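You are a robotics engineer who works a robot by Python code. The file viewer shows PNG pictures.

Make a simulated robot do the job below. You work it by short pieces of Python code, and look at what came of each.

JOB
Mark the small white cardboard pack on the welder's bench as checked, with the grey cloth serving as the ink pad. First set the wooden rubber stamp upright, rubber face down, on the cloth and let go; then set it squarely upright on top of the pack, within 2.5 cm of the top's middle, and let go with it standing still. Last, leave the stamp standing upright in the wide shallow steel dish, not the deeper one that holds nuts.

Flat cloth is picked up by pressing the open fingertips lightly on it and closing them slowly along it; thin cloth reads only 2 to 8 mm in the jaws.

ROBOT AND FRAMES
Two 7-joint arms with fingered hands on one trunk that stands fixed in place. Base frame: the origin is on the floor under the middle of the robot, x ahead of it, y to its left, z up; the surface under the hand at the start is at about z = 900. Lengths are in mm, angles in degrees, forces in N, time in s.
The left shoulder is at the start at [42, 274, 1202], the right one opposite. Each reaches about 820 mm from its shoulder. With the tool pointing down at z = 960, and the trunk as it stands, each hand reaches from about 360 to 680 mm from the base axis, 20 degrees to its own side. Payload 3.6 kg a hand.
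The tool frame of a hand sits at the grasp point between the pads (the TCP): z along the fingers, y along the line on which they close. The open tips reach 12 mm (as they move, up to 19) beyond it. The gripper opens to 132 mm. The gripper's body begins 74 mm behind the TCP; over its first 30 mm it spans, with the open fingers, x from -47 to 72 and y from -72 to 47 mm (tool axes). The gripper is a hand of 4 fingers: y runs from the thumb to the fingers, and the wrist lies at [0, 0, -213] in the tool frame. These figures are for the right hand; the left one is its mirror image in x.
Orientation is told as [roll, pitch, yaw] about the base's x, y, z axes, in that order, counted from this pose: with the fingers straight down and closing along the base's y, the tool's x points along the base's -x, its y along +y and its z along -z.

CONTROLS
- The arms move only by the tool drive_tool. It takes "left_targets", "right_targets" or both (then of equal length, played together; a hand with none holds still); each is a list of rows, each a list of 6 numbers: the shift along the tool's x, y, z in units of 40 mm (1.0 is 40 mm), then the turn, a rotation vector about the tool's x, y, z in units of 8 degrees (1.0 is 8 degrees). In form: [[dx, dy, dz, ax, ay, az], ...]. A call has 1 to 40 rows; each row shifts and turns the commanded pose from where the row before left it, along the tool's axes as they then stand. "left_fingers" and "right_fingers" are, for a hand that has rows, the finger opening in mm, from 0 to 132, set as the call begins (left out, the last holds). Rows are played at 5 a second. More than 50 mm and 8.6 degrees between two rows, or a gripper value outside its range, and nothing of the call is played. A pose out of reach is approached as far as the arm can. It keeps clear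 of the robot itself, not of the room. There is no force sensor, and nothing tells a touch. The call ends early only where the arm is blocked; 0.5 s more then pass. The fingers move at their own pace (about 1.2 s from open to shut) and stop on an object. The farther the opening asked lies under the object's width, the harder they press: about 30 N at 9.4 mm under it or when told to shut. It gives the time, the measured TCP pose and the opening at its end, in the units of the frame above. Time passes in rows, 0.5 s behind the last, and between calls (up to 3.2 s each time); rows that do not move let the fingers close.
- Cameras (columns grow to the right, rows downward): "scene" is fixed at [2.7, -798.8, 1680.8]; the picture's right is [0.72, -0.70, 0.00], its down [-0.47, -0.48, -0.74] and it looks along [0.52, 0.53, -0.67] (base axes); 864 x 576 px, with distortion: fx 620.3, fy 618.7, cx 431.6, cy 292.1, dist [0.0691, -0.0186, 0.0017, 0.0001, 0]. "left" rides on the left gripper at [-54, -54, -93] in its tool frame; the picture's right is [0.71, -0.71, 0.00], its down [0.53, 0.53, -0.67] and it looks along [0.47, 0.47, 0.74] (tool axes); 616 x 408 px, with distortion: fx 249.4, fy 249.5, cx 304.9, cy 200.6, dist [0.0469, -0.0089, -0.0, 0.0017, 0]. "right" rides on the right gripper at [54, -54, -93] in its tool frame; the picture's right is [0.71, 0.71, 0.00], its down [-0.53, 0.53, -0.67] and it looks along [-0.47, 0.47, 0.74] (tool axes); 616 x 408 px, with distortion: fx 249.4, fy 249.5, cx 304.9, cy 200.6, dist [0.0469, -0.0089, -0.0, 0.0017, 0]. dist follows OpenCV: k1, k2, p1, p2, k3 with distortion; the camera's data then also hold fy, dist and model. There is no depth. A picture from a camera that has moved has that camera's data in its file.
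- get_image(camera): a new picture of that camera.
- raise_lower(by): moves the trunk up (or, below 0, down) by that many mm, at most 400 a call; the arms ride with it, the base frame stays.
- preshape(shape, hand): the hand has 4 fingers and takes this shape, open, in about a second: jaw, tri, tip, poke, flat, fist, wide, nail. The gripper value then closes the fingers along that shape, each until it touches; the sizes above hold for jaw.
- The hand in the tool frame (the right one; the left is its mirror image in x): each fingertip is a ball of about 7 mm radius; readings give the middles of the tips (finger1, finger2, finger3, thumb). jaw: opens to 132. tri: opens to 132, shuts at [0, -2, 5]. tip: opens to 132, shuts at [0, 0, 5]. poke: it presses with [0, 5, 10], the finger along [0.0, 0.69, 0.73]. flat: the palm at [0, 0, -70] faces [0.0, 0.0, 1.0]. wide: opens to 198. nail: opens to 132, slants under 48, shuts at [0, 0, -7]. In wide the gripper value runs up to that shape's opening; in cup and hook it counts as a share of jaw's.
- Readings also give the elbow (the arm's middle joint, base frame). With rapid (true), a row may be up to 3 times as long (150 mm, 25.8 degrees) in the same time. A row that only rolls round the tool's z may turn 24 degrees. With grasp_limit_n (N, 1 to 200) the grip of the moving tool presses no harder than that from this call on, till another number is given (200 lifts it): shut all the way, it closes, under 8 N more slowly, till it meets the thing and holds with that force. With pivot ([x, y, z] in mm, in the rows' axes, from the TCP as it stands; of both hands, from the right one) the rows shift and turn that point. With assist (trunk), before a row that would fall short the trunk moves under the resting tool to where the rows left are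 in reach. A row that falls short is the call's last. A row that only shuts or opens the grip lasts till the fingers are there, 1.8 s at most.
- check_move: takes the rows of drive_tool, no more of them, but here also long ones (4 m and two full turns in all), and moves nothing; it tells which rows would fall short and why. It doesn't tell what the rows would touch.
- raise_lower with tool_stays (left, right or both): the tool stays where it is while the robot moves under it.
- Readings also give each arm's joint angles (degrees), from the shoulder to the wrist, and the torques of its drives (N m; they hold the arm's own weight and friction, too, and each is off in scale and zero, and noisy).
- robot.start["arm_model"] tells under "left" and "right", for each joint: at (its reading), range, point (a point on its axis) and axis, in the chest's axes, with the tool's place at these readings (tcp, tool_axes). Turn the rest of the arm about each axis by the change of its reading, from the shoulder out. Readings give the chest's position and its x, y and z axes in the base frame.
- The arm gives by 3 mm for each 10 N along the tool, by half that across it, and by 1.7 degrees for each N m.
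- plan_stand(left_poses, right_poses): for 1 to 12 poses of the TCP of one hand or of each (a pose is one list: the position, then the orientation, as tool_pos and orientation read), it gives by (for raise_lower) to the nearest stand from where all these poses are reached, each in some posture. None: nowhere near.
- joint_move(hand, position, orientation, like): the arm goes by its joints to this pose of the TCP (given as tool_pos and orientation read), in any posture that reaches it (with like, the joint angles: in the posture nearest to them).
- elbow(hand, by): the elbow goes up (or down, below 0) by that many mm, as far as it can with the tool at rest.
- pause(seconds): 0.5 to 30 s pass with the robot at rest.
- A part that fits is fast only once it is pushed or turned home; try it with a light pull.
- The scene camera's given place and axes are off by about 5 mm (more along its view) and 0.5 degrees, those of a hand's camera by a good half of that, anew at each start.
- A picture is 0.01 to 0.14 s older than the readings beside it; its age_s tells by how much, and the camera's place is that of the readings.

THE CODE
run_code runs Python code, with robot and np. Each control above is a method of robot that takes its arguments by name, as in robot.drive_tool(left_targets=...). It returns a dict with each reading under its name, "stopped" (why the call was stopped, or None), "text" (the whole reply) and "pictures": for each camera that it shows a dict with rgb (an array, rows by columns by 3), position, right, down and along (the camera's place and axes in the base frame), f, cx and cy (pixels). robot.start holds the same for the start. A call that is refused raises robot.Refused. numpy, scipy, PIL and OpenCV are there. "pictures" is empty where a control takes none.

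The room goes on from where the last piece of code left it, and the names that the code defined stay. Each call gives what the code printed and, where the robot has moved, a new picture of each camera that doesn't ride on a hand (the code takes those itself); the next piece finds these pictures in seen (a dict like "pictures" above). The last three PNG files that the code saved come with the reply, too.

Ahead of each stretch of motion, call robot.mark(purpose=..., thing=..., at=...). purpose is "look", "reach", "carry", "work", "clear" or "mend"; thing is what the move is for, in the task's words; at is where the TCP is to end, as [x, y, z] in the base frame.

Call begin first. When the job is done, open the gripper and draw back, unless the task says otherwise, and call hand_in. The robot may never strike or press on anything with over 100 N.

Request:
begin()

```text
The code runs in /workdir/runs/start0.
t: 0.0
left_tool_pos: [285.8, -48.5, 1200.8]
left_orientation: [0.1, 0.0, 0.1]
left_opening: 132.0
left_shape: jaw
left_fingertips: [[-73.0, -0.1, 5.1], [-0.1, 72.8, 5.7], [73.2, -0.1, 5.0], [-0.4, -72.4, 5.8]]
left_joint angles: [120.2, 23.9, -63.3, 92.6, -59.6, 98.0, 10.0]
left_joint torques: [11.66, 5.14, 5.13, -2.96, -0.01, 0.0, 0.09]
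left_elbow: [310.2, 233.6, 1360.9]
right_tool_pos: [259.1, -372.9, 1208.6]
right_orientation: [0.0, 0.0, 0.0]
right_opening: 131.5
right_shape: jaw
right_fingertips: [[71.8, -0.6, 5.2], [-0.1, 72.4, 5.2], [-71.9, -0.7, 4.8], [0.0, -73.7, 4.8]]
right_joint angles: [22.5, 126.0, 10.9, 120.9, -42.3, 97.0, 127.7]
right_joint torques: [3.58, 7.52, 3.91, -3.46, -0.03, -0.03, -0.07]
right_elbow: [20.2, -528.7, 1366.3]
trunk travel left (down, up): [-450.0, 226.0]
chest position: [4.7, 0.3, 1173.1]
chest axes: [[0.9998, 0.0004, -0.0215], [-0.0004, 1.0, 0.0001], [0.0215, 0.0, 0.9998]]
at 0 s; pictures: scene
```

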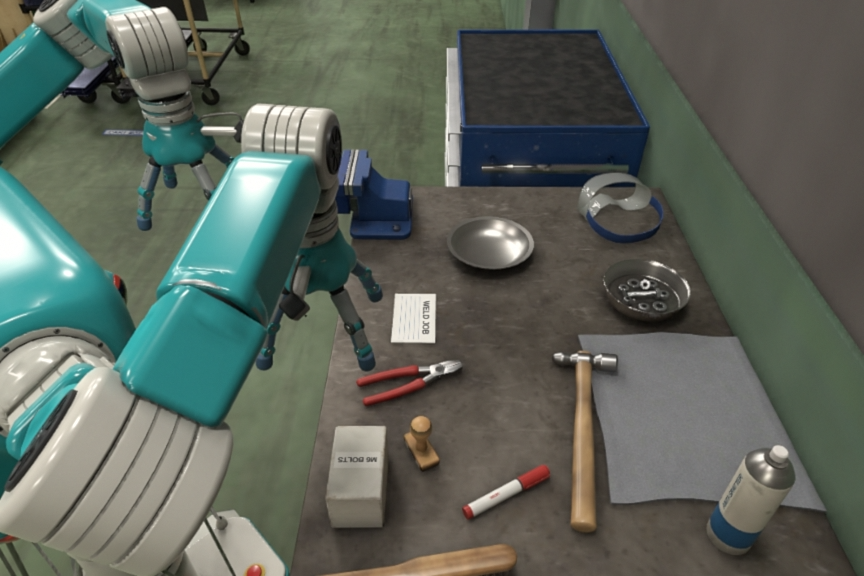

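```python
import numpy as np, cv2, json
from PIL import Image
print(robot.start.keys())
print(robot.start['text'])
print(robot.start['arm_model'])
P={}
for c in ['scene','left','right']:
    r=robot.get_image(camera=c)
    p=r['pictures'][c]
    P[c]=p
    print(c,{k:v for k,v in p.items() if k!='rgb'})
im=Image.fromarray(P['scene']['rgb'])
im.crop((290,380,560,576)).resize((1350,980),Image.LANCZOS).save('a.png')
Image.fromarray(P['right']['rgb']).resize((1232,816),Image.LANCZOS).save('r.png')
Image.fromarray(P['left']['rgb']).resize((1232,816),Image.LANCZOS).save('l.png')
```

```text
dict_keys(['stopped', 'text', 't', 'left_tool_pos', 'left_orientation', 'left_opening', 'left_shape', 'left_fingertips', 'left_joint angles', 'left_joint torques', 'left_elbow', 'right_tool_pos', 'right_orientation', 'right_opening', 'right_shape', 'right_fingertips', 'right_joint angles', 'right_joint torques', 'right_elbow', 'trunk travel left (down, up)', 'chest position', 'chest axes', 'pictures', 'arm_model'])
t: 0.0
left_tool_pos: [285.8, -48.5, 1200.8]
left_orientation: [0.1, 0.0, 0.1]
left_opening: 132.0
left_shape: jaw
left_fingertips: [[-73.0, -0.1, 5.1], [-0.1, 72.8, 5.7], [73.2, -0.1, 5.0], [-0.4, -72.4, 5.8]]
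left_joint angles: [120.2, 23.9, -63.3, 92.6, -59.6, 98.0, 10.0]
left_joint torques: [11.66, 5.14, 5.13, -2.96, -0.01, 0.0, 0.09]
left_elbow: [310.2, 233.6, 1360.9]
right_tool_pos: [259.1, -372.9, 1208.6]
right_orientation: [0.0, 0.0, 0.0]
right_opening: 131.5
right_shape: jaw
right_fingertips: [[71.8, -0.6, 5.2], [-0.1, 72.4, 5.2], [-71.9, -0.7, 4.8], [0.0, -73.7, 4.8]]
right_joint angles: [22.5, 126.0, 10.9, 120.9, -42.3, 97.0, 127.7]
right_joint torques: [3.58, 7.52, 3.91, -3.46, -0.03, -0.03, -0.07]
right_elbow: [20.2, -528.7, 1366.3]
trunk travel left (down, up): [-450.0, 226.0]
chest position: [4.7, 0.3, 1173.1]
chest axes: [[0.9998, 0.0004, -0.0215], [-0.0004, 1.0, 0.0001], [0.0215, 0.0, 0.9998]]
{'left': {'at': [120.23, 23.9, -63.28, 92.56, -59.61, 98.03, 10.01], 'range': [[-66.0, 170.0], [-23.0, 147.0], [-147.0, 147.0], [2.0, 144.0], [-164.0, 164.0], [-115.0, 115.0], [-172.0, 172.0]], 'point': [[19.3, 214.6, 1.5], [36.6, 273.7, 30.4], [116.9, 270.4, 78.3], [300.3, 234.0, 195.0], [309.0, 141.8, 222.7], [274.8, -49.2, 249.3], [276.0, -49.2, 194.3]], 'axis': [[0.0002, -0.9554, -0.2955], [-0.5039, -0.2553, 0.8252], [-0.8578, 0.036, -0.5127], [0.4956, -0.2064, -0.8437], [0.1745, 0.9752, -0.1361], [0.9847, -0.1732, 0.0212], [-0.0215, 0.0002, 0.9998]], 'slides': [False, False, False, False, False, False, False], 'tcp': [279.4, -49.2, 36.5], 'tool_axes': [[-0.9998, -0.0006, -0.0215], [-0.0006, 1.0, -0.0002], [0.0215, -0.0002, -0.9998]]}, 'right': {'at': [22.53, 126.03, 10.91, 120.86, -42.32, 97.01, 127.7], 'range': [[-66.0, 170.0], [-23.0, 147.0], [-147.0, 147.0], [2.0, 144.0], [-164.0, 164.0], [-115.0, 115.0], [-172.0, 172.0]], 'point': [[19.3, -214.5, 1.5], [27.0, -282.1, 3.0], [15.4, -358.5, 55.8], [12.7, -530.3, 193.7], [94.3, -491.6, 228.2], [247.6, -372.9, 255.5],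 [248.8, -372.9, 200.5]], 'axis': [[-0.0002, -0.9553, 0.2956], [-0.9234, -0.1133, -0.3667], [-0.1241, -0.816, 0.5646], [-0.5313, 0.5352, 0.6567], [0.783, 0.6061, 0.1396], [-0.6105, 0.7919, -0.0133], [0.0222, 0.0002, -0.9998]], 'slides': [False, False, False, False, False, False, False], 'tcp': [252.3, -372.9, 42.7], 'tool_axes': [[-0.9998, 0.001, -0.0222], [0.001, 1.0, 0.0003], [0.0222, 0.0002, -0.9998]]}}
scene {'position': array([   2.7, -798.8, 1680.8]), 'right': array([ 0.7164, -0.6977,  0.    ]), 'down': array([-0.4654, -0.4778, -0.745 ]), 'along': array([ 0.5198,  0.5337, -0.6671]), 'f': 620.3, 'cx': 431.6, 'cy': 292.1, 'fy': 618.7, 'dist': array([ 0.0691, -0.0186,  0.0017,  0.0001,  0.    ]), 'model': 'radial', 'age_s': 0.037}
left {'position': array([ 340.5, -104.2, 1294.5]), 'right': array([-0.7065, -0.7077,  0.0013]), 'down': array([-0.5258,  0.5262,  0.6684]), 'along': array([-0.4736,  0.4715, -0.7439]), 'f': 249.4, 'cx': 304.9, 'cy': 200.6, 'fy': 249.5, 'dist': array([ 0.0469, -0.0089, -0.    ,  0.0017,  0.    ]), 'model': 'radial', 'age_s': 0.029}
right {'position': array([ 205.9, -426.9, 1301.5]), 'right': array([-7.060e-01,  7.082e-01,  6.000e-04]), 'down': array([0.5267, 0.5245, 0.6689]), 'along': array([ 0.4735,  0.4725, -0.7433]), 'f': 249.4, 'cx': 304.9, 'cy': 200.6, 'fy': 249.5, 'dist': array([ 0.0469, -0.0089, -0.    ,  0.0017,  0.    ]), 'model': 'radial', 'age_s': 0.049}
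at 0 s; pictures: a.png, r.png, l.png
```

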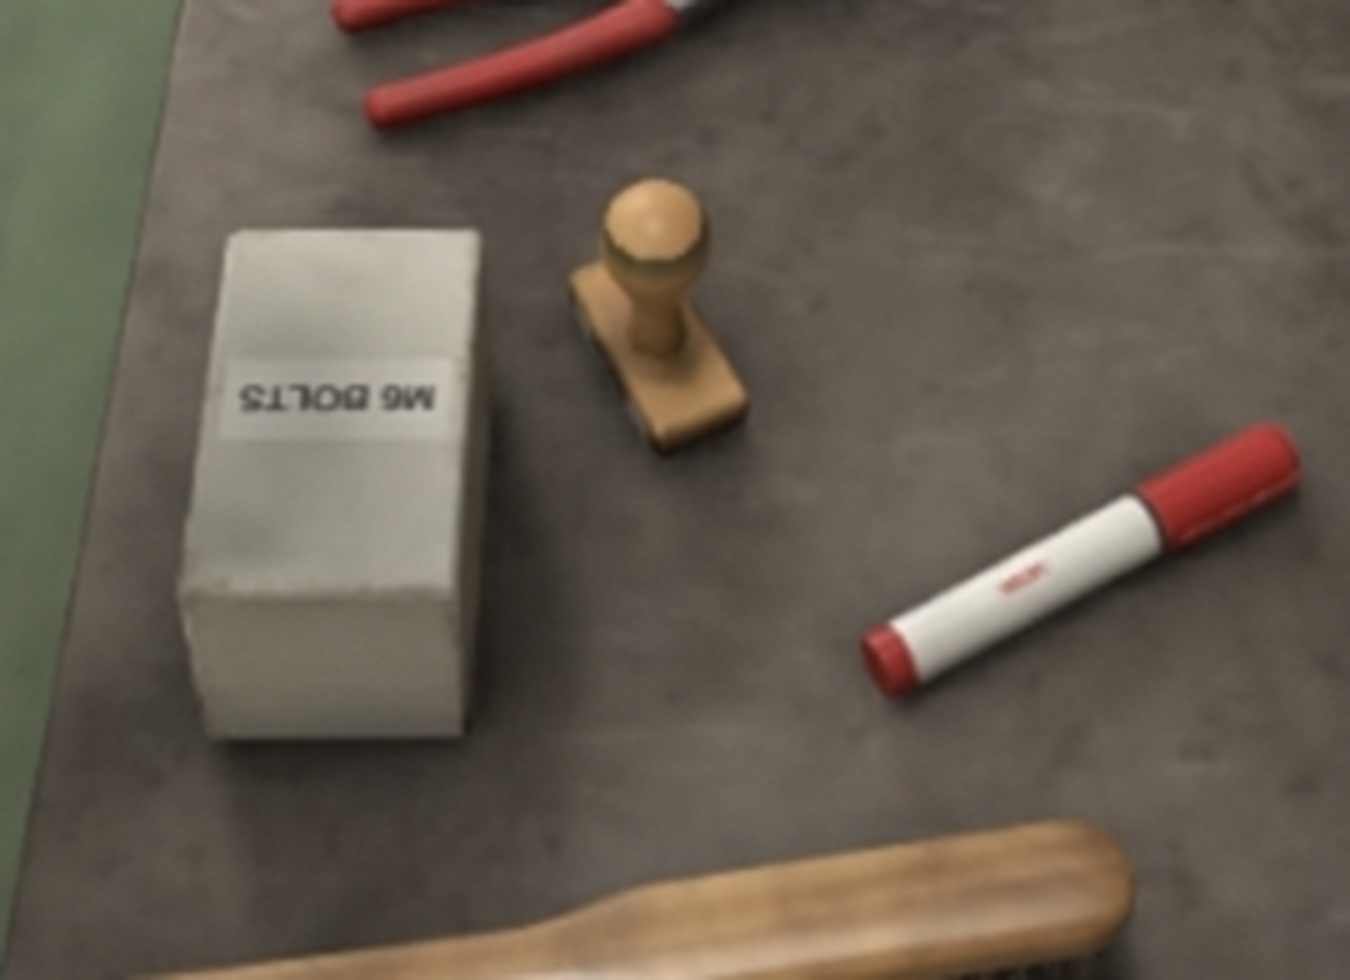

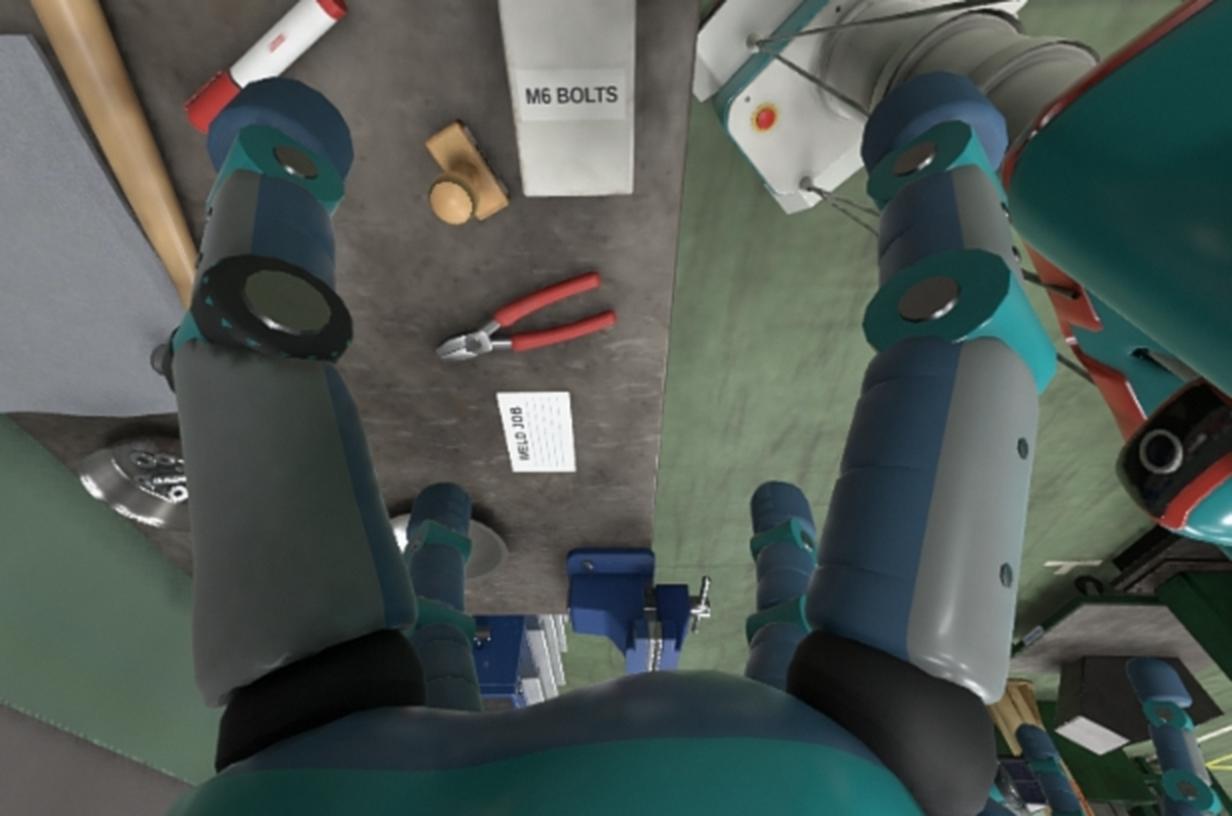

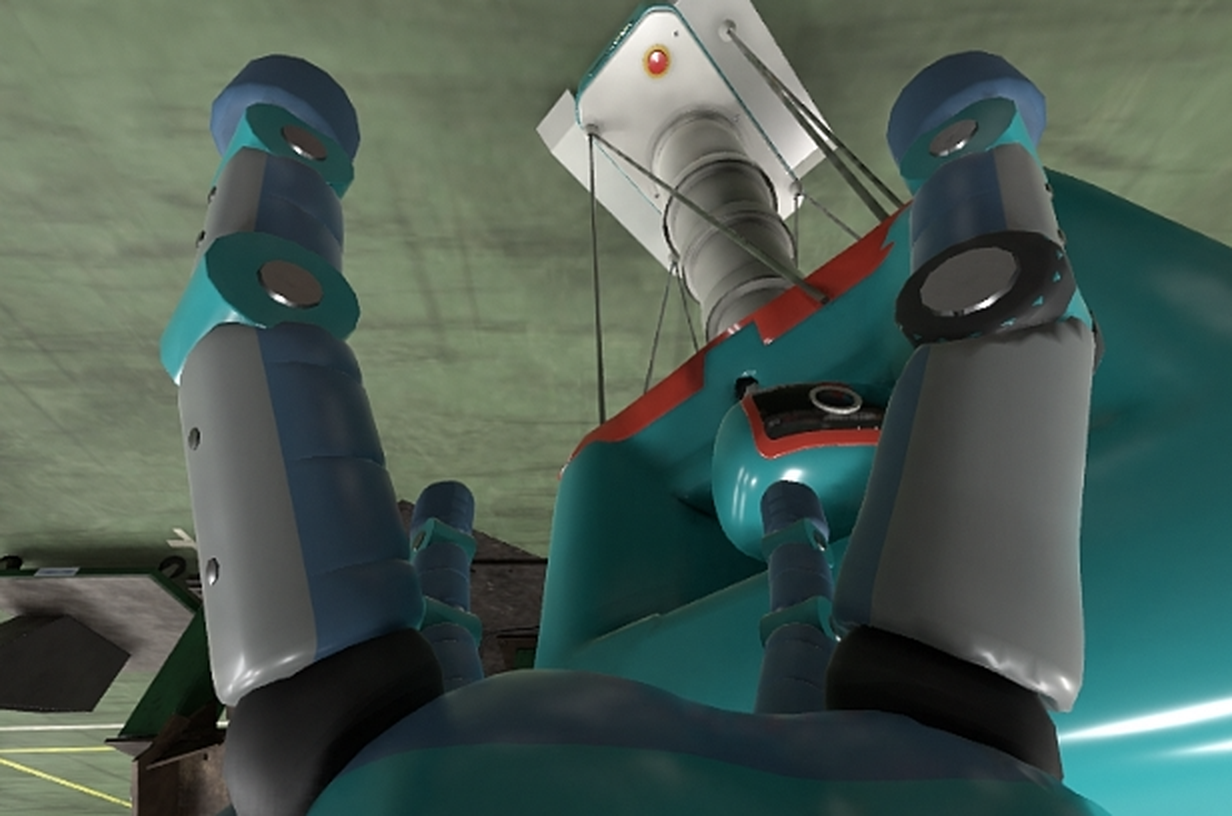

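```python
def K(p): return np.array([[p['f'],0,p['cx']],[0,p['fy'],p['cy']],[0,0,1.]])
def Rm(p): return np.array([p['right'],p['down'],p['along']])
def ray(p,u,v):
    n=cv2.undistortPoints(np.array([[[u,v]]],float),K(p),np.array(p['dist'],float))[0,0]
    d=Rm(p).T@np.array([n[0],n[1],1.]); return np.array(p['position'],float),d/np.linalg.norm(d)
def onz(p,u,v,z):
    o,d=ray(p,u,v); return o+d*(z-o[2])/d[2]
def proj(p,X):
    X=np.atleast_2d(np.array(X,float)); c=(X-p['position'])@Rm(p).T
    return cv2.projectPoints(c,np.zeros(3),np.zeros(3),K(p),np.array(p['dist'],float))[0][:,0]
def tri(obs):
    A=np.zeros((3,3));b=np.zeros(3);rs=[]
    for p,u,v in obs:
        o,d=ray(p,u,v);M=np.eye(3)-np.outer(d,d);A+=M;b+=M@o;rs.append((o,M))
    X=np.linalg.solve(A,b)
    return X.round(1),[round(float(np.linalg.norm(M@(X-o))),1) for o,M in rs]
from PIL import ImageDraw
def crop(p,box,s,name,pts=None,grid=10,gain=1.0):
    im=Image.fromarray(np.clip(p['rgb']*gain,0,255).astype(np.uint8)).crop(box); im=im.resize((im.width*s,im.height*s),Image.BICUBIC)
    d=ImageDraw.Draw(im)
    if grid:
        for x in range((box[0]//grid+1)*grid,box[2],grid):
            X=(x-box[0]+.5)*s; d.line([(X,0),(X,8)],fill=(255,255,0)); d.text((X+2,8),str(x),fill=(255,255,0))
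        for y in range((box[1]//grid+1)*grid,box[3],grid):
            Y=(y-box[1]+.5)*s; d.line([(0,Y),(8,Y)],fill=(255,255,0)); d.text((10,Y-5),str(y),fill=(255,255,0))
    if pts is not None:
        for u,v in pts:
            X=(u-box[0]+.5)*s;Y=(v-box[1]+.5)*s
            d.ellipse([X-2,Y-2,X+2,Y+2],fill=(0,255,0))
    im.save(name)
S0=P['scene'];R0=P['right']
crop(S0,(320,400,460,540),8,'a.png')
crop(R0,(200,0,340,130),8,'b.png')
crop(S0,(430,190,850,560),3,'c.png',grid=20)
```

```text
at 0 s; pictures: a.png, b.png, c.png
```

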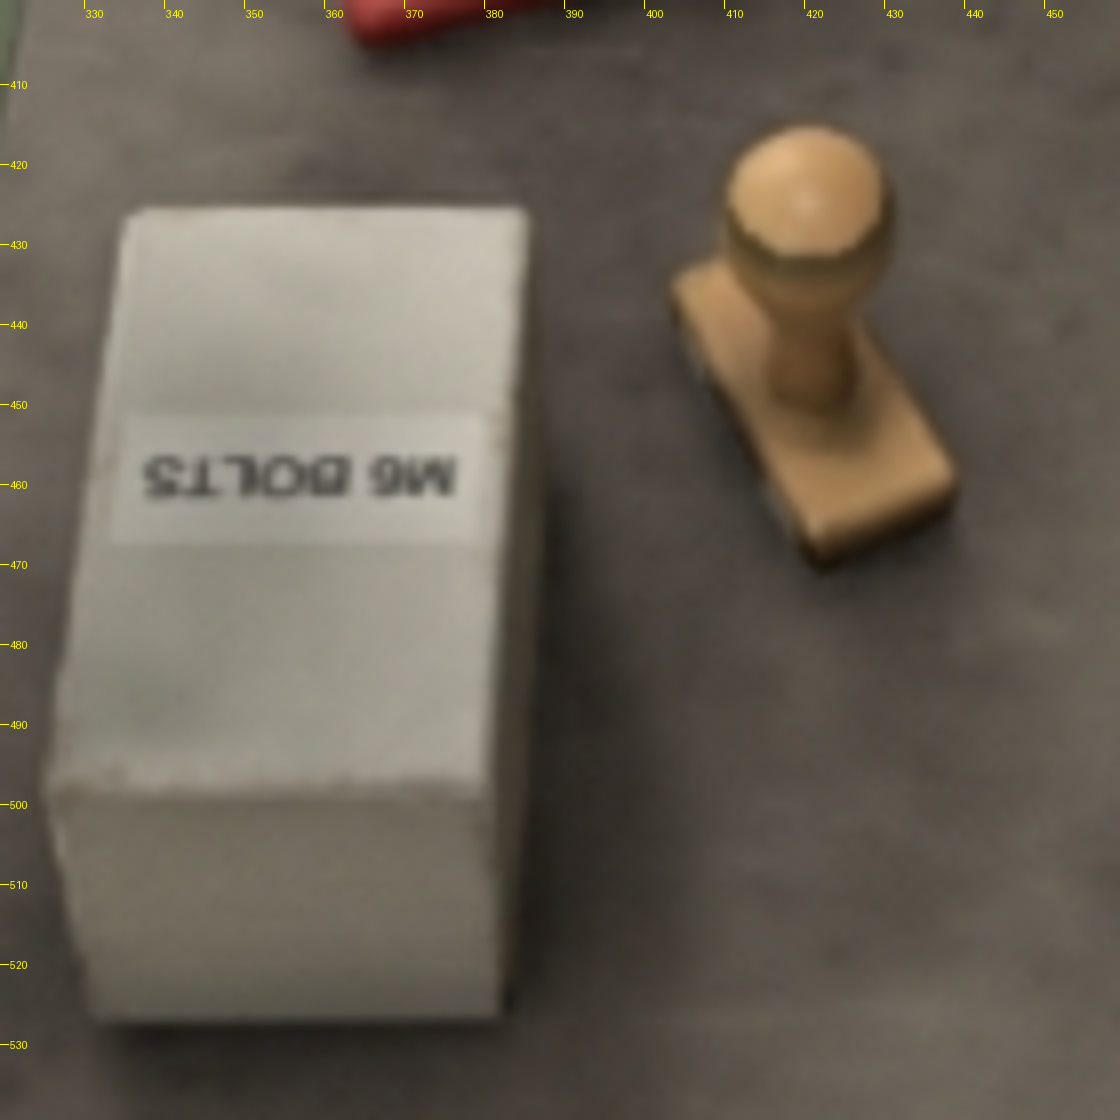

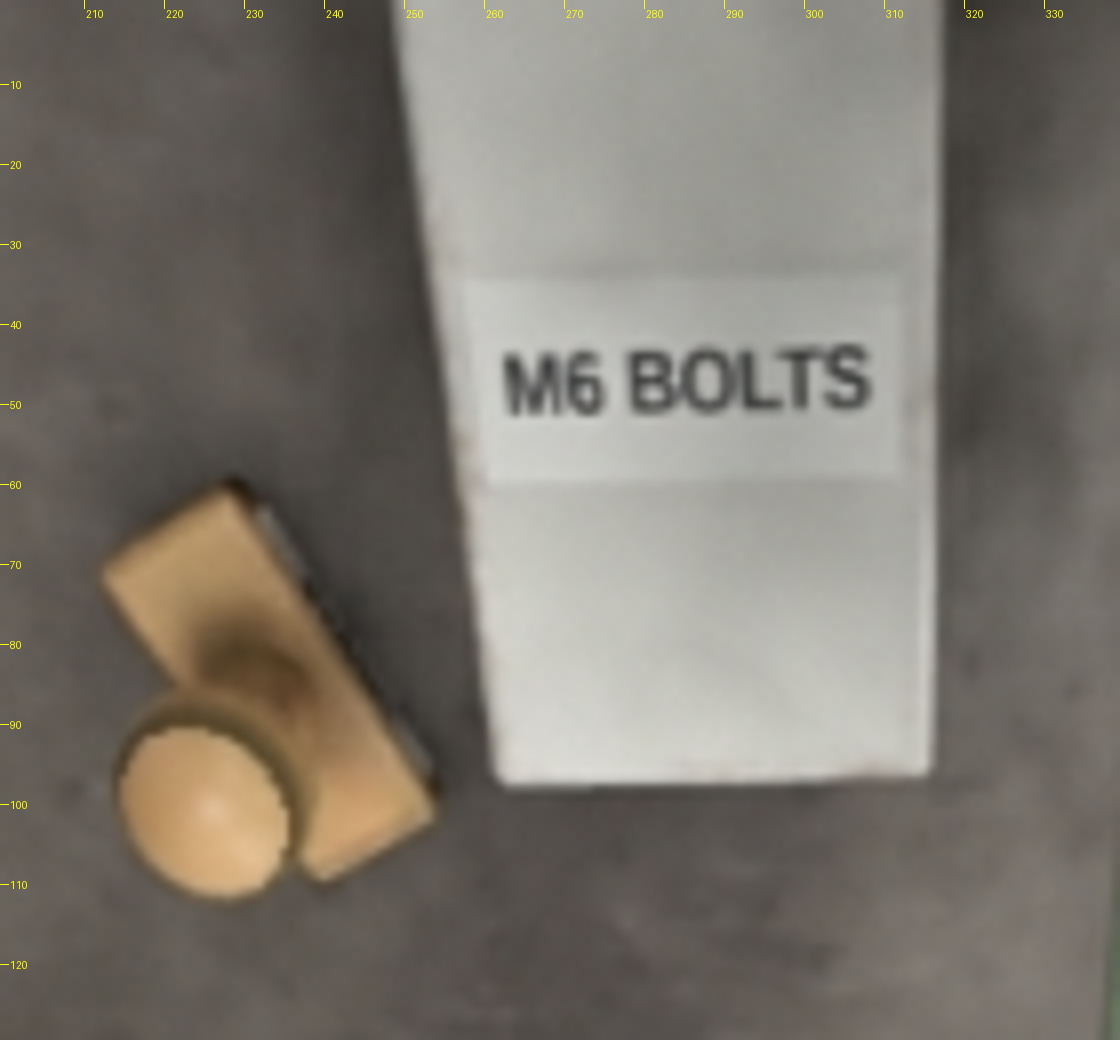

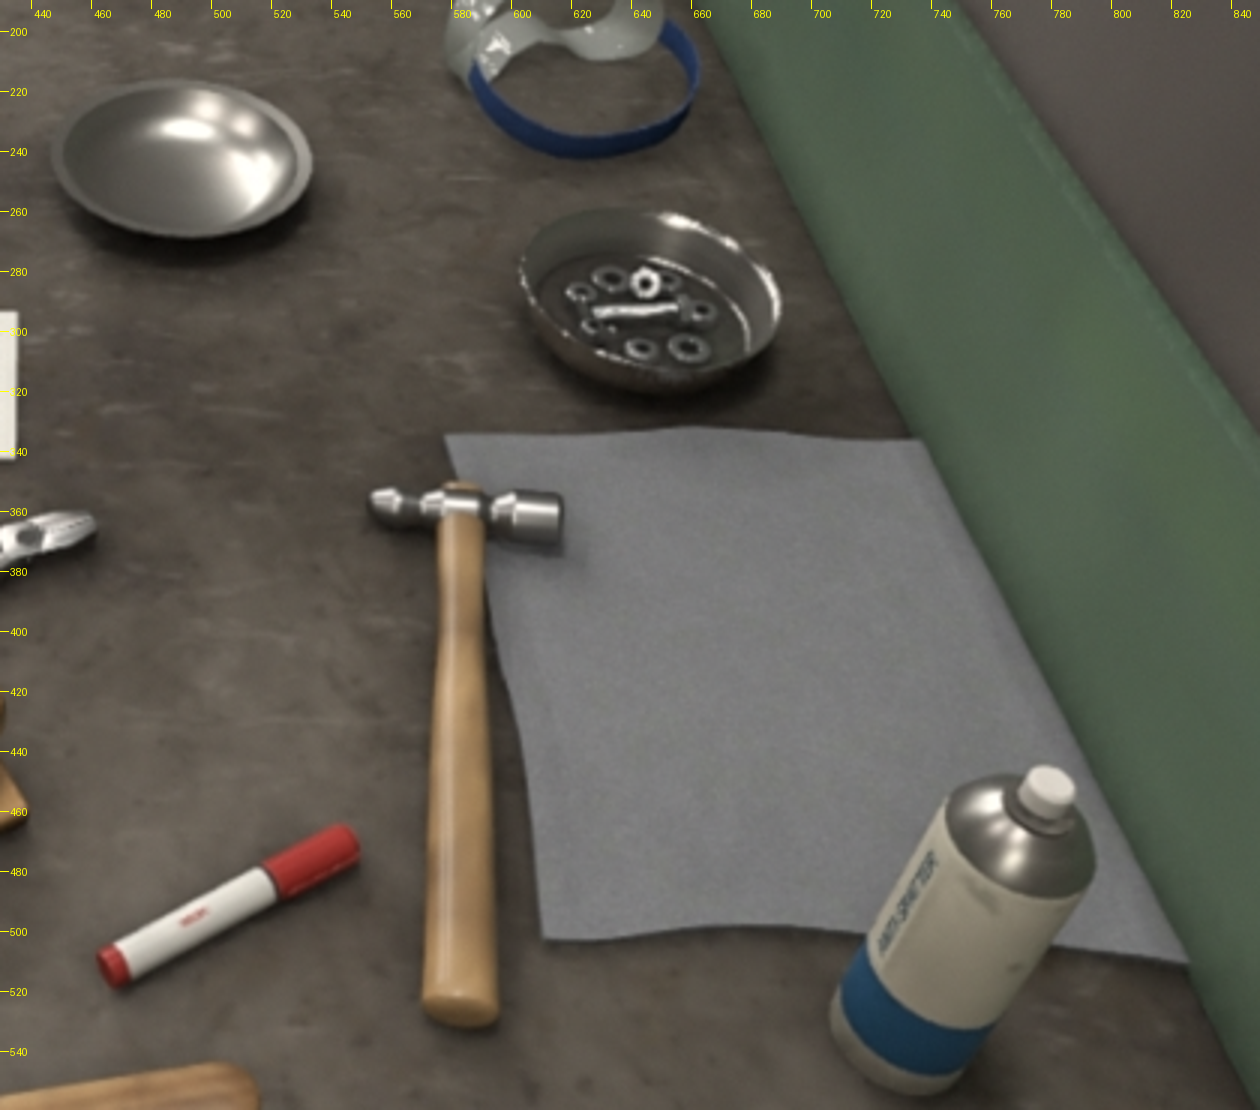

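```python
pairs={'pack far L':((334.8,425.8),(315.8,96.3)),'pack far R':((385.3,425.5),(261.5,97.7)),
'label1':((335,451.3),(312,59)),'label2':((379.7,451.3),(260.5,60)),'label3':((333.3,467.3),(312,33.3)),'label4':((378.7,467.3),(257.3,34.5)),
'st a':((403.5,435),(253.5,101.5)),'st b':((438.6,459),(212.3,71.3)),'st c':((421.3,466.5),(228,60.7)),'knob':((420.7,426),(225.5,98.5)),
'card1':((395,293),(287.5,235.3)),'card2':((436,293.5),(255.7,235.3)),'card3':((435,342.5),(248.2,196)),'card4':((391,342),(284.3,195.5))}
for k,(a,b) in pairs.items(): print(k,tri([(S0,*a),(R0,*b)]))
for k,uv in {'cloth1':(578,334.5),'cloth2':(737,336),'cloth3':(826,511),'cloth4':(610,502.5),'clothmid':(685,415),'dish':(490,243),'nuts':(646,292),'can':(733,533),'hammer':(585,357),'hend':(583,525),'packb1':(331,527),'packb2':(382,526.5)}.items():
    print(k,onz(S0,*uv,900).round())
crop(R0,(235,185,300,245),12,'a.png',grid=5)
crop(S0,(380,285,445,350),12,'b.png',grid=5)
crop(S0,(435,205,545,280),10,'c.png',grid=5)
```

```text
pack far L (array([ 276.9, -329.2,  958.4]), [4.8, 4.8])
pack far R (array([ 325. , -381.8,  967.3]), [5.5, 5.5])
label1 (array([ 250.2, -364.8,  961.7]), [4.5, 4.5])
label2 (array([ 291.9, -408.8,  967.6]), [5.3, 5.3])
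label3 (array([ 233. , -383.1,  962.5]), [4.1, 4.1])
label4 (array([ 275.1, -426.4,  967.3]), [5.1, 5.1])
st a (array([ 359.1, -379.6,  910. ]), [6.0, 6.0])
st b (array([ 365.8, -445.9,  913.1]), [5.5, 5.5])
st c (array([ 339.8, -437.5,  911.9]), [5.1, 5.1])
knob (array([ 360.4, -414.6,  965. ]), [5.2, 5.2])
card1 (array([ 541. , -149.5,  931.3]), [4.2, 4.2])
card2 (array([ 602. , -194.1,  920.9]), [4.4, 4.4])
card3 (array([ 524.4, -273.1,  908.1]), [5.3, 5.3])
card4 (array([ 470. , -221.2,  909.5]), [5.0, 5.0])
cloth1 [ 717. -432.  900.]
cloth2 [ 909. -622.  900.]
cloth3 [ 682. -850.  900.]
cloth4 [ 486. -649.  900.]
clothmid [ 692. -646.  900.]
dish [ 804. -149.  900.]
nuts [ 899. -454.  900.]
can [ 564. -781.  900.]
hammer [ 682. -471.  900.]
hend [ 433. -643.  900.]
packb1 [ 193. -414.  900.]
packb2 [ 241. -460.  900.]
at 0 s; pictures: a.png, b.png, c.png
```

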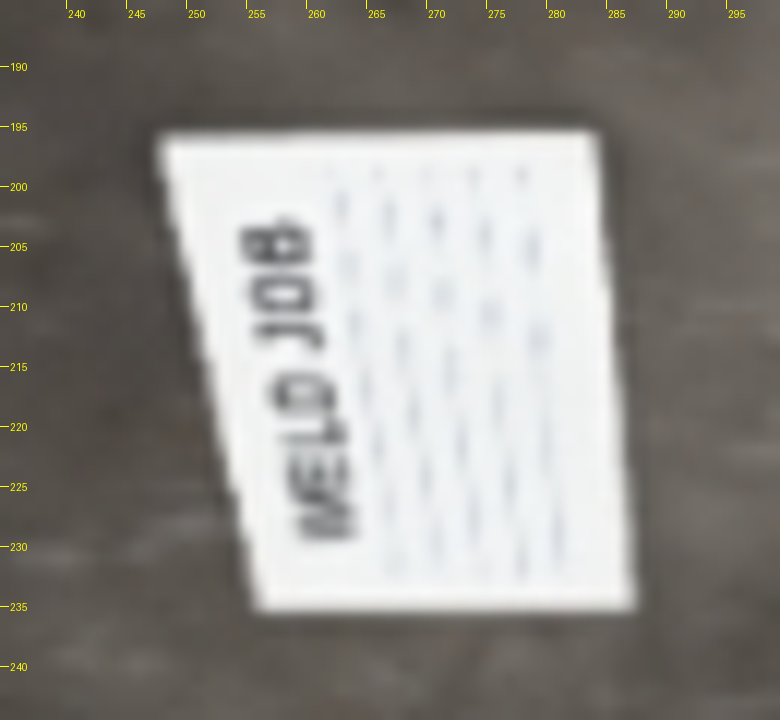

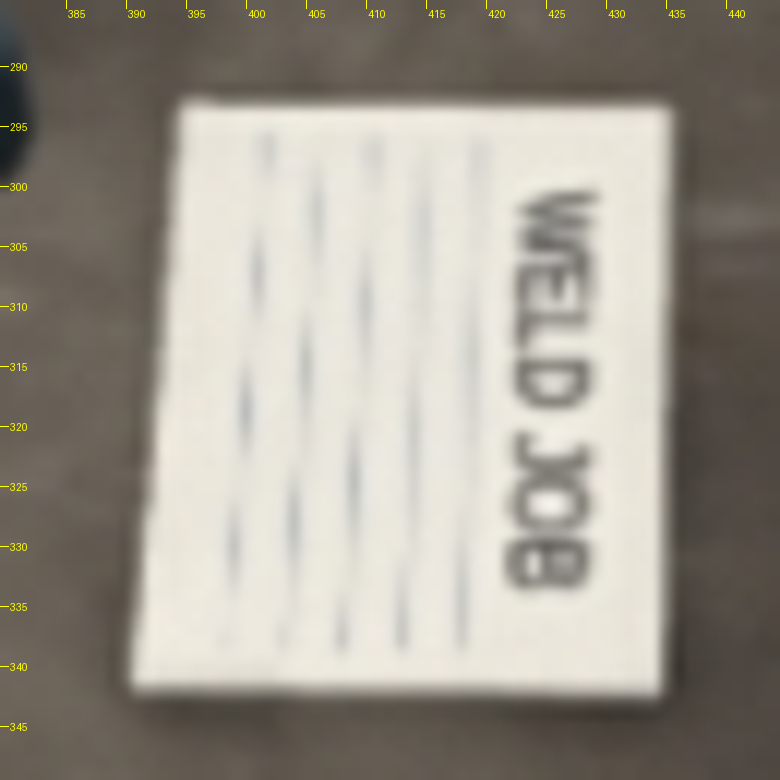

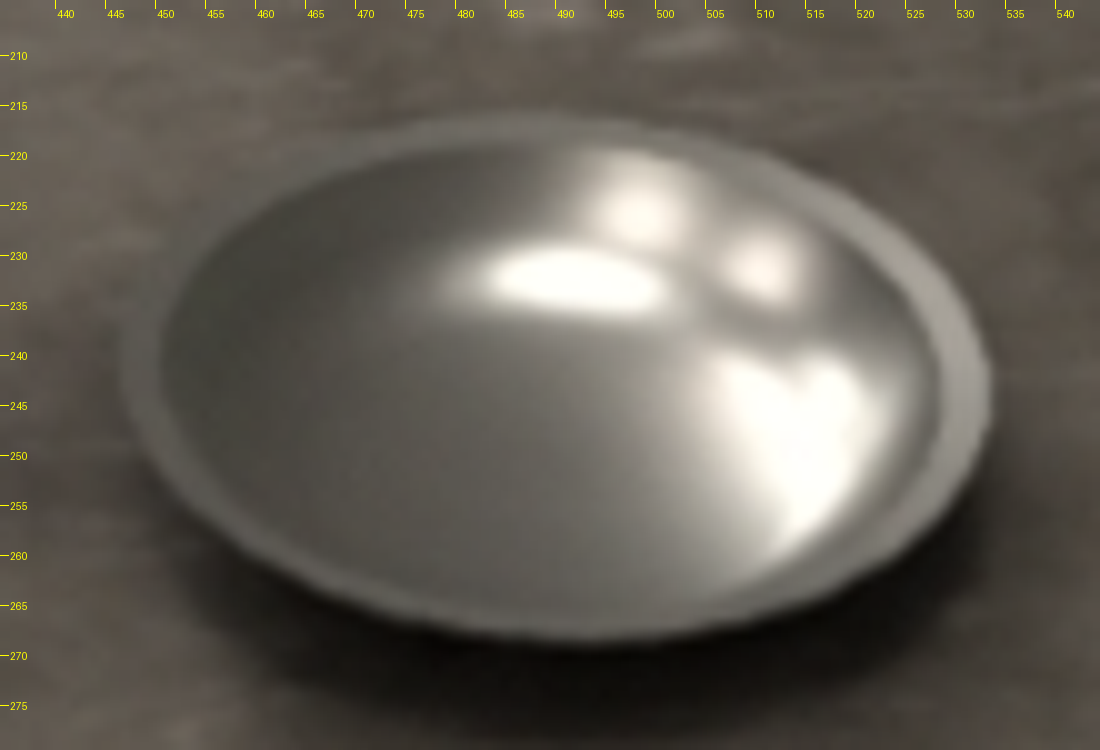

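```python
from scipy.spatial.transform import Rotation as Rot
R_base=np.diag([-1.,1,-1])
def ori2R(o): return Rot.from_euler('xyz',o,degrees=True).as_matrix()@R_base
def R2ori(R): return Rot.from_matrix(R@R_base.T).as_euler('xyz',degrees=True)
for name,p in {'stamp':[360,-413,965],'pack':[262,-396,1030],'cloth':[620,-610,967],'cloth2':[580,-640,967],'dish':[780,-165,970]}.items():
    for o in ([0,0,0],[0,-20,0],[0,-40,0]):
        try:
            r=robot.plan_stand(right_poses=[p+o]); print(name,o,r['text'] if isinstance(r,dict) else r)
        except Exception as e: print(name,o,'ERR',e)
r=robot.plan_stand(right_poses=[[360,-413,965,0,0,0],[262,-396,1030,0,0,0],[620,-610,967,0,0,0],[780,-165,970,0,0,0]]);print(r)
```

```text
stamp [0, 0, 0] by: 0.0
stamp [0, -20, 0] by: 0.0
stamp [0, -40, 0] by: 0.0
pack [0, 0, 0] by: 0.0
pack [0, -20, 0] by: -100.0
pack [0, -40, 0] by: -200.0
cloth [0, 0, 0] by: None
cloth [0, -20, 0] by: None
cloth [0, -40, 0] by: -100.0
cloth2 [0, 0, 0] by: None
cloth2 [0, -20, 0] by: None
cloth2 [0, -40, 0] by: -100.0
dish [0, 0, 0] by: None
dish [0, -20, 0] by: None
dish [0, -40, 0] by: None
{'stopped': None, 'text': 'by: None', 'by': None, 'pictures': {}}
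at 0 s; pictures: scene
```

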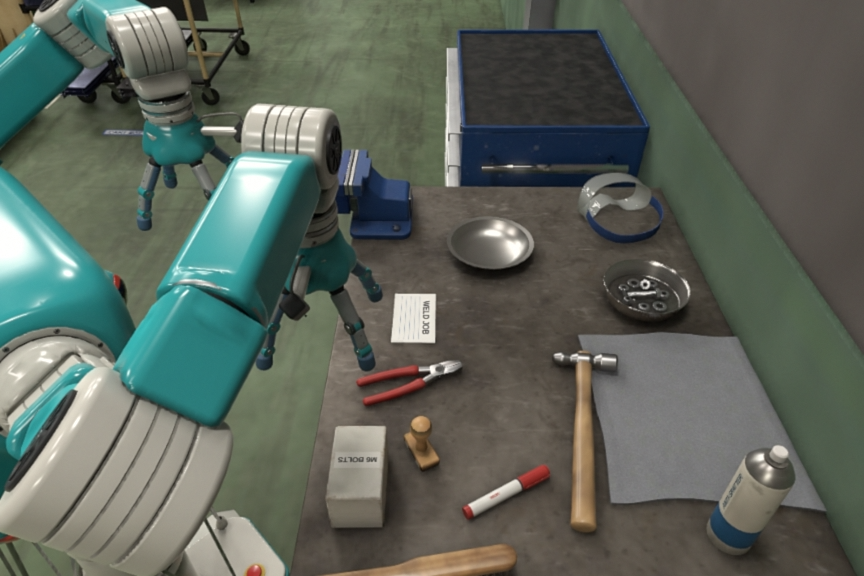

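```python
import time
def Rtool(az,tilt,roll=0):
    # tool z leans by tilt toward azimuth az; roll about tool z; roll=0: y horizontal, x pointing back/down
    return (Rot.from_euler('z',az,degrees=True)*Rot.from_euler('y',-tilt,degrees=True)).as_matrix()@R_base@Rot.from_euler('z',roll,degrees=True).as_matrix()
print(Rtool(0,50).round(2))
def stand(poses):
    return robot.plan_stand(right_poses=[list(map(float,p))+list(map(float,R2ori(R))) for p,R in poses])['by']
t=time.time()
for z in (500,700,970,1200):
    print(z,[(x,stand([([x,-274,z],Rtool(0,0))])) for x in (560,600,620,640,660,700,750)])
print(time.time()-t)
for tilt in (40,45,50,55,60,70):
    print('dish',tilt,[stand([([780,-165,972],Rtool(8,tilt,r))]) for r in (0,-45)], 'cloth',[stand([([600,-620,967],Rtool(-32,tilt-20,r))]) for r in (0,-45)])
print(time.time()-t)
```

```text
[[-0.64  0.    0.77]
 [ 0.    1.    0.  ]
 [-0.77  0.   -0.64]]
500 [(560, -400.0), (600, -400.0), (620, -400.0), (640, -400.0), (660, -400.0), (700, None), (750, None)]
700 [(560, -300.0), (600, -400.0), (620, -400.0), (640, -400.0), (660, -400.0), (700, None), (750, None)]
970 [(560, 0.0), (600, 0.0), (620, None), (640, None), (660, None), (700, None), (750, None)]
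1200 [(560, 200.0), (600, None), (620, None), (640, None), (660, None), (700, None), (750, None)]
4.0373945236206055
dish 40 [None, None] cloth [None, None]
dish 45 [None, None] cloth [0.0, 0.0]
dish 50 [None, None] cloth [0.0, 0.0]
dish 55 [-200.0, -200.0] cloth [0.0, 0.0]
dish 60 [-200.0, -200.0] cloth [-100.0, -100.0]
dish 70 [-200.0, -200.0] cloth [-100.0, -100.0]
7.546993017196655
at 0 s; pictures: scene
```

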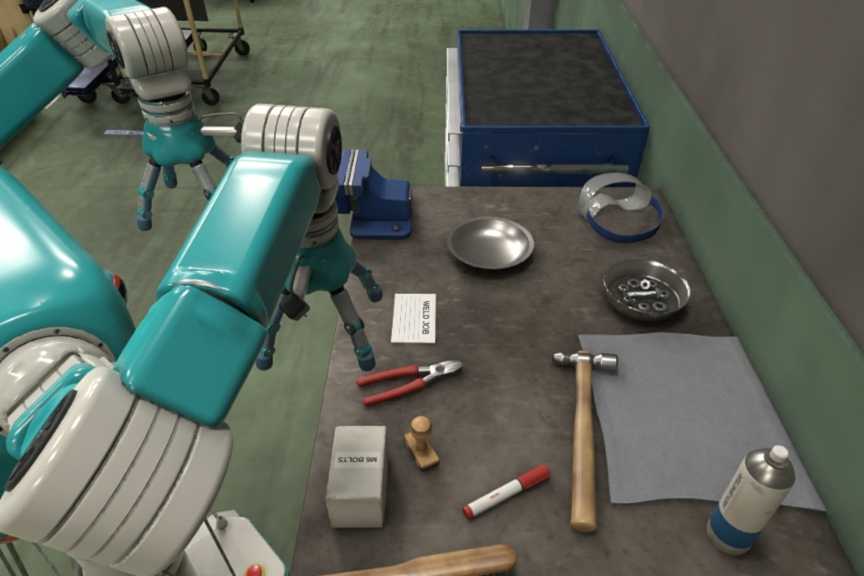

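```python
rim=[(446.3,241),(533.7,243),(488,215.8),(493,269),(460,260.5),(525,259.5),(520,224.5),(458,223.5),(475,267),(510,266.5)]
def circ(pts):
    pts=np.array(pts)[:,:2];A=np.c_[2*pts,np.ones(len(pts))];s=np.linalg.lstsq(A,(pts**2).sum(1),rcond=None)[0]
    r=np.sqrt(s[2]+s[0]**2+s[1]**2);return s[:2].round(1),round(r,1),(np.linalg.norm(pts-s[:2],axis=1)-r).std().round(2)
for z in (910,920,930): print(z,circ([onz(S0,u,v,z) for u,v in rim]))
def rows_between(p0,R0_,p1,R1_,n):
    out=[];rv=Rot.from_matrix(R0_.T@R1_).as_rotvec();Rc=R0_.copy();dp=(np.array(p1,float)-p0)/n
    for i in range(n):
        out.append(list(Rc.T@dp/40)+list(np.degrees(rv)/n/8)); Rc=Rc@Rot.from_rotvec(rv/n).as_matrix()
    return [[float(x) for x in r] for r in out]
p0=np.array(robot.start['right_tool_pos']);Rs=ori2R(robot.start['right_orientation'])
for tilt in (35,45,55):
    r=robot.check_move(right_targets=rows_between(p0,Rs,[780,-165,972],Rtool(8,tilt,0),20)); print(tilt,r['text'])
for x in (700,720,740,760,780):
    print(x,[(t_,stand([([x,-170,972],Rtool(8,t_,0))])) for t_ in (25,30,35,40,45,50,55)])
crop(R0,(180,235,290,320),10,'a.png',grid=5)
```

```text
910 (array([ 798.3, -152.7]), np.float64(89.4), np.float64(0.62))
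920 (array([ 788. , -161.1]), np.float64(88.2), np.float64(0.61))
930 (array([ 777.7, -169.5]), np.float64(87.0), np.float64(0.6))
35 right hand would fall short: row 10, 11, 12, 13, 14, 15, 16, 17, 18, 19, 20 (row 10: joint 1, 2 at its end (1 is at the shoulder); short by 26.0 mm and 1.0 degrees; no clear posture reaches the last pose from here; with assist the robot looks for a place from which the rows are in reach)
right fingertips at the last pose, as now bent (base frame): [[724.0, -173.0, 928.0], [772.0, -94.0, 969.0], [841.0, -157.0, 1011.0], [792.0, -237.0, 970.0]]
45 right hand would fall short: row 10, 11, 12, 13, 14, 15, 16, 17, 18, 19, 20 (row 10: joint 1, 2 at its end (1 is at the shoulder); short by 7.0 mm and 0.0 degrees; another posture of the arm reaches the last pose; with assist the robot looks for a place from which the rows are in reach)
right fingertips at the last pose, as now bent (base frame): [[733.0, -172.0, 919.0], [773.0, -93.0, 970.0], [833.0, -158.0, 1021.0], [793.0, -237.0, 970.0]]
55 right hand would fall short: row 11, 12, 13, 14, 15, 16, 17, 18, 19, 20 (row 11: joint 1, 2 at its end (1 is at the shoulder); short by 20.0 mm and 2.0 degrees; another posture of the arm reaches the last pose; with assist the robot looks for a place from which the rows are in reach)
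right fingertips at the last pose, as now bent (base frame): [[743.0, -171.0, 912.0], [774.0, -94.0, 971.0], [825.0, -159.0, 1030.0], [794.0, -237.0, 971.0]]
700 [(25, None), (30, 0.0), (35, 0.0), (40, -100.0), (45, -100.0), (50, -100.0), (55, -100.0)]
720 [(25, None), (30, None), (35, -100.0), (40, -100.0), (45, -100.0), (50, -100.0), (55, -100.0)]
740 [(25, None), (30, None), (35, None), (40, None), (45, -100.0), (50, -100.0), (55, -100.0)]
760 [(25, None), (30, None), (35, None), (40, None), (45, None), (50, -100.0), (55, -100.0)]
780 [(25, None), (30, None), (35, None), (40, None), (45, None), (50, None), (55, -200.0)]
at 0 s; pictures: scene, a.png
```

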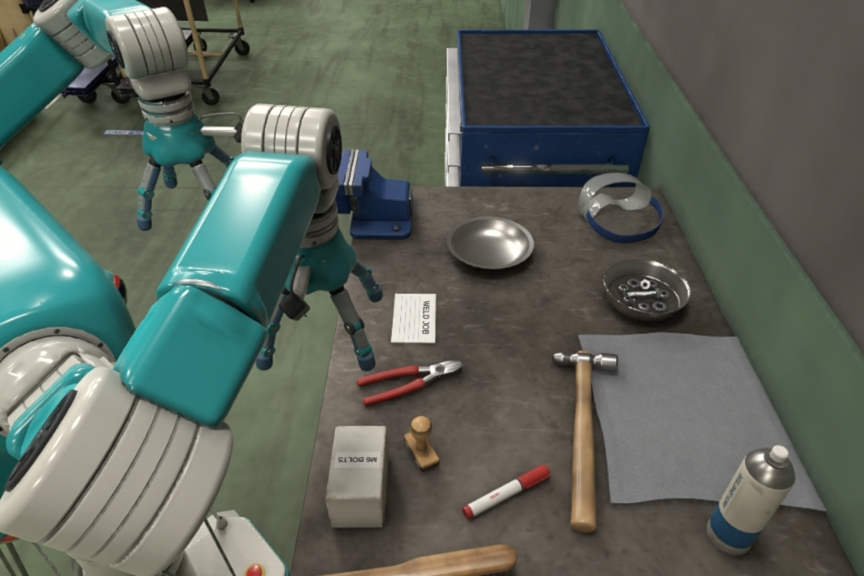

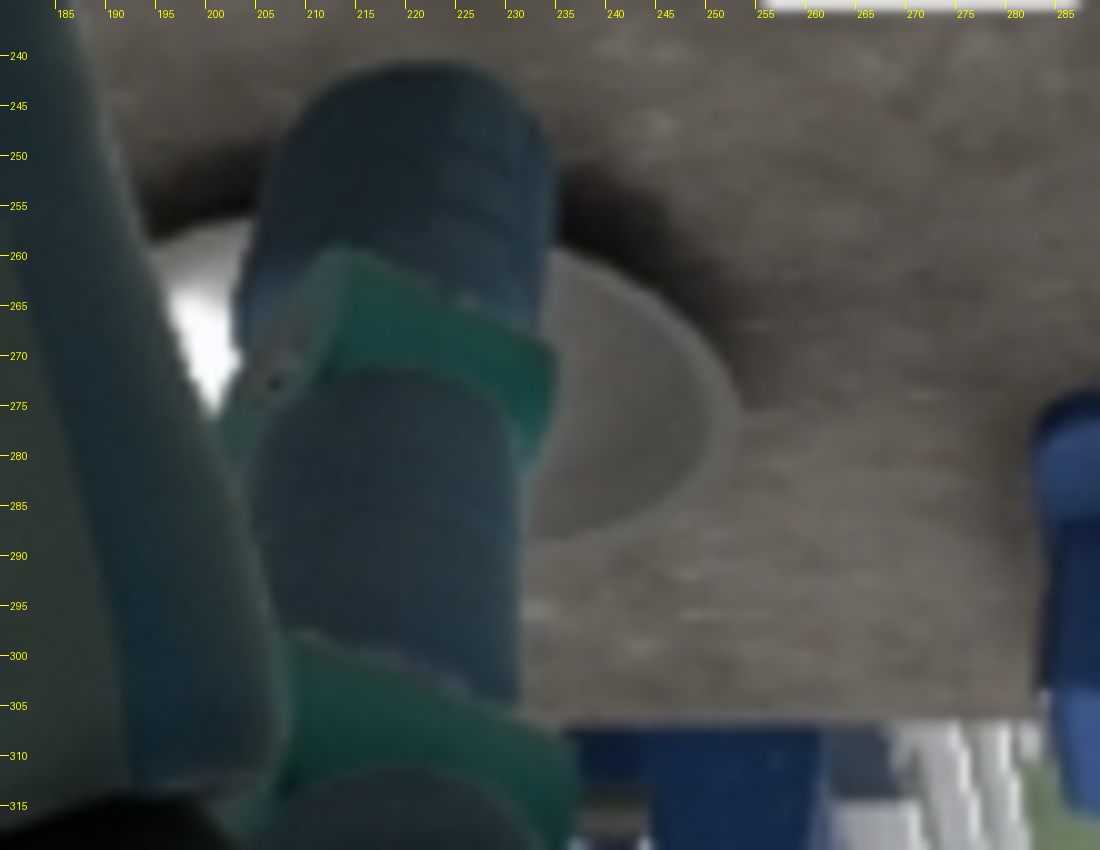

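```python
AM=robot.start['arm_model']['right']
def fk(q,rd=None):
    rd=rd or robot.start
    Rc=np.eye(3);tc=np.zeros(3);pts=[]
    for i in range(7):
        a=np.array(AM['axis'][i]);p=np.array(AM['point'][i])
        pts.append(Rc@p+tc)
        Ri=Rot.from_rotvec(a/np.linalg.norm(a)*np.radians(q[i]-AM['at'][i])).as_matrix()
        tc=tc+Rc@(p-Ri@p);Rc=Rc@Ri
    C=np.array(rd['chest axes']).T;cp=np.array(rd['chest position'])
    return C@(Rc@np.array(AM['tcp'])+tc)+cp, C@Rc@np.array(AM['tool_axes']).T,[C@x+cp for x in pts]
print(fk(AM['at']))
def path_rows(p0,R0_,wps):
    rows=[];p=np.array(p0,float);R=R0_
    for (p1,R1,n) in wps:
        rows+=rows_between(p,R,p1,R1,n);p=np.array(p1,float);R=R1
    return rows
for roll in (-45,-135,135):
  for T in (50,55):
    g=Rtool(72,T,roll);c=Rtool(-30,T,roll);k=Rtool(46,T,roll);d=Rtool(8,T,roll)
    wps=[(np.array([360,-413,965])-g[:,2]*100,g,6),([360,-413,965],g,1),([360,-413,1030],g,1),([635,-635,1030],c,5),([635,-635,967],c,1),([635,-635,1030],c,1),([262,-396,1070],k,6),([262,-396,1030],k,1),([262,-396,1070],k,1),([785,-163,1030],d,8),([785,-163,972],d,2)]
    r=robot.check_move(right_targets=path_rows(p0,Rs,wps));print(roll,T,r['text'])
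print(r.keys())
```

```text
(array([ 258.01675, -372.49908, 1210.32972]), array([[-1.00007774e+00,  6.06250000e-04,  6.99780000e-04],
       [ 6.00080000e-04,  1.00000040e+00,  2.08880000e-04],
       [-6.99760000e-04,  3.78440000e-04, -1.00007732e+00]]), [array([  24.11419, -214.19228, 1174.1633 ]), array([  31.87194, -281.7892 , 1175.49069]), array([  21.44002, -358.19384, 1228.52189]), array([  21.77413, -529.99492, 1366.43518]), array([ 104.08408, -491.26228, 1399.17775]), array([ 257.89289, -372.50096, 1423.18821]), array([ 257.91015, -372.50048, 1368.17341])])
-45 50 every row is in reach
right fingertips at the last pose, as now bent (base frame): [[763.0, -218.0, 931.0], [749.0, -117.0, 931.0], [814.0, -108.0, 1009.0], [828.0, -210.0, 1009.0]]
-45 55 every row is in reach
right fingertips at the last pose, as now bent (base frame): [[767.0, -217.0, 929.0], [753.0, -116.0, 929.0], [810.0, -108.0, 1012.0], [825.0, -209.0, 1013.0]]
-135 50 right hand would fall short: row 8, 9, 10, 11, 12, 13, 14, 15, 16 (row 8: joint 2, 7 at its end (1 is at the shoulder); short by 12.0 mm and 0.0 degrees; another posture of the arm reaches the last pose; with assist the robot looks for a place from which the rows are in reach)
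right fingertips at the last pose, as now bent (base frame): [[828.0, -209.0, 1009.0], [763.0, -218.0, 931.0], [749.0, -117.0, 931.0], [814.0, -107.0, 1010.0]]
-135 55 right hand would fall short: row 9, 10, 11, 12, 13, 14, 15, 16 (row 9: joint 2, 7 at its end (1 is at the shoulder); short by 35.0 mm and 10.0 degrees; another posture of the arm reaches the last pose; with assist the robot looks for a place from which the rows are in reach)
right fingertips at the last pose, as now bent (base frame): [[825.0, -209.0, 1012.0], [767.0, -217.0, 929.0], [753.0, -116.0, 929.0], [811.0, -107.0, 1013.0]]
135 50 right hand would fall short: row 13, 14, 15, 16, 28, 29, 30, 31, 32, 33 (row 13: joint 2, 7 at its end (1 is at the shoulder); short by 57.0 mm and 17.0 degrees; another posture of the arm reaches the last pose; with assist the robot looks for a place from which the rows are in reach)
right fingertips at the last pose, as now bent (base frame): [[814.0, -108.0, 1009.0], [828.0, -209.0, 1009.0], [763.0, -218.0, 931.0], [748.0, -117.0, 930.0]]
135 55 right hand would fall short: row 13, 14, 15, 28, 29, 30, 31, 32, 33 (row 13: joint 1, 2 at its end (1 is at the shoulder); short by 32.0 mm and 9.0 degrees; another posture of the arm reaches the last pose; with assist the robot looks for a place from which the rows are in reach)
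right fingertips at the last pose, as now bent (base frame): [[811.0, -108.0, 1013.0], [825.0, -209.0, 1013.0], [767.0, -217.0, 929.0], [752.0, -116.0, 929.0]]
dict_keys(['stopped', 'text', 'right hand would fall short', 'right fingertips at the last pose, as now bent (base frame)', 'pictures'])
at 0 s; pictures: scene
```

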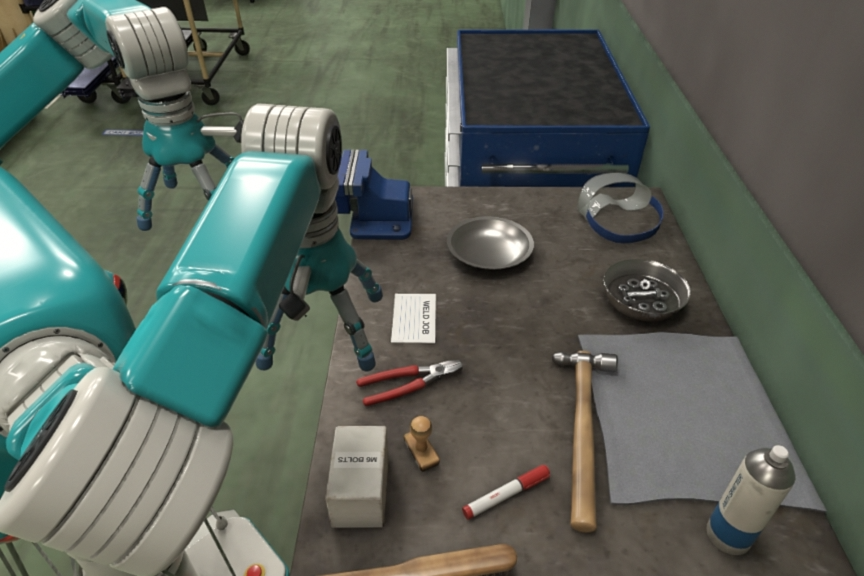

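```python
roll=-45
for T in (46,48,50,52):
  res=[]
  for dx in (0,8,16,24):
    g=Rtool(72,T,roll);c=Rtool(-30,T,roll);k=Rtool(46,T,roll);d=Rtool(8,T,roll)
    wps=[(np.array([360,-413,965])-g[:,2]*100,g,6),([360,-413,965],g,1),([360,-413,1030],g,1),([635,-635,1030],c,5),([635,-635,967],c,1),([635,-635,1030],c,1),([262,-396,1070],k,6),([262,-396,1030],k,1),([262,-396,1070],k,1),([785+dx,-163,1030],d,8),([785+dx,-163,966],d,2)]
    r=robot.check_move(right_targets=path_rows(p0,Rs,wps));res.append(r['text'].split('\n')[0][:110])
  print(T,res)
g=Rtool(72,50,roll)
print(np.degrees(np.linalg.norm(Rot.from_matrix(Rs.T@g).as_rotvec())), np.array([360,-413,965])-g[:,2]*100)
```

```text
46 ['every row is in reach', 'right hand would fall short: row 32, 33 (row 32: the arm is stretched; short by 10.0 mm and 0.0 degrees; the l', 'right hand would fall short: row 31, 32, 33 (row 31: the arm is stretched; short by 9.0 mm and 0.0 degrees; th', 'right hand would fall short: row 31, 32, 33 (row 31: the arm is stretched; short by 18.0 mm and 1.0 degrees; n']
48 ['every row is in reach', 'every row is in reach', 'right hand would fall short: row 31, 32, 33 (row 31: the arm is stretched; short by 4.0 mm and 0.0 degrees; th', 'right hand would fall short: row 31, 32, 33 (row 31: the arm is stretched; short by 12.0 mm and 1.0 degrees; t']
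50 ['every row is in reach', 'every row is in reach', 'right hand would fall short: row 33 (row 33: the arm is stretched; short by 32.0 mm and 0.0 degrees; the last ', 'right hand would fall short: row 31, 32, 33 (row 31: the arm is stretched; short by 7.0 mm and 0.0 degrees; th']
52 ['every row is in reach', 'every row is in reach', 'every row is in reach', 'right hand would fall short: row 31, 32, 33 (row 31: the arm is stretched; short by 3.0 mm and 0.0 degrees; th']
123.47074805949035 [ 336.32792486 -485.85515594 1029.27876097]
at 0 s; pictures: scene
```

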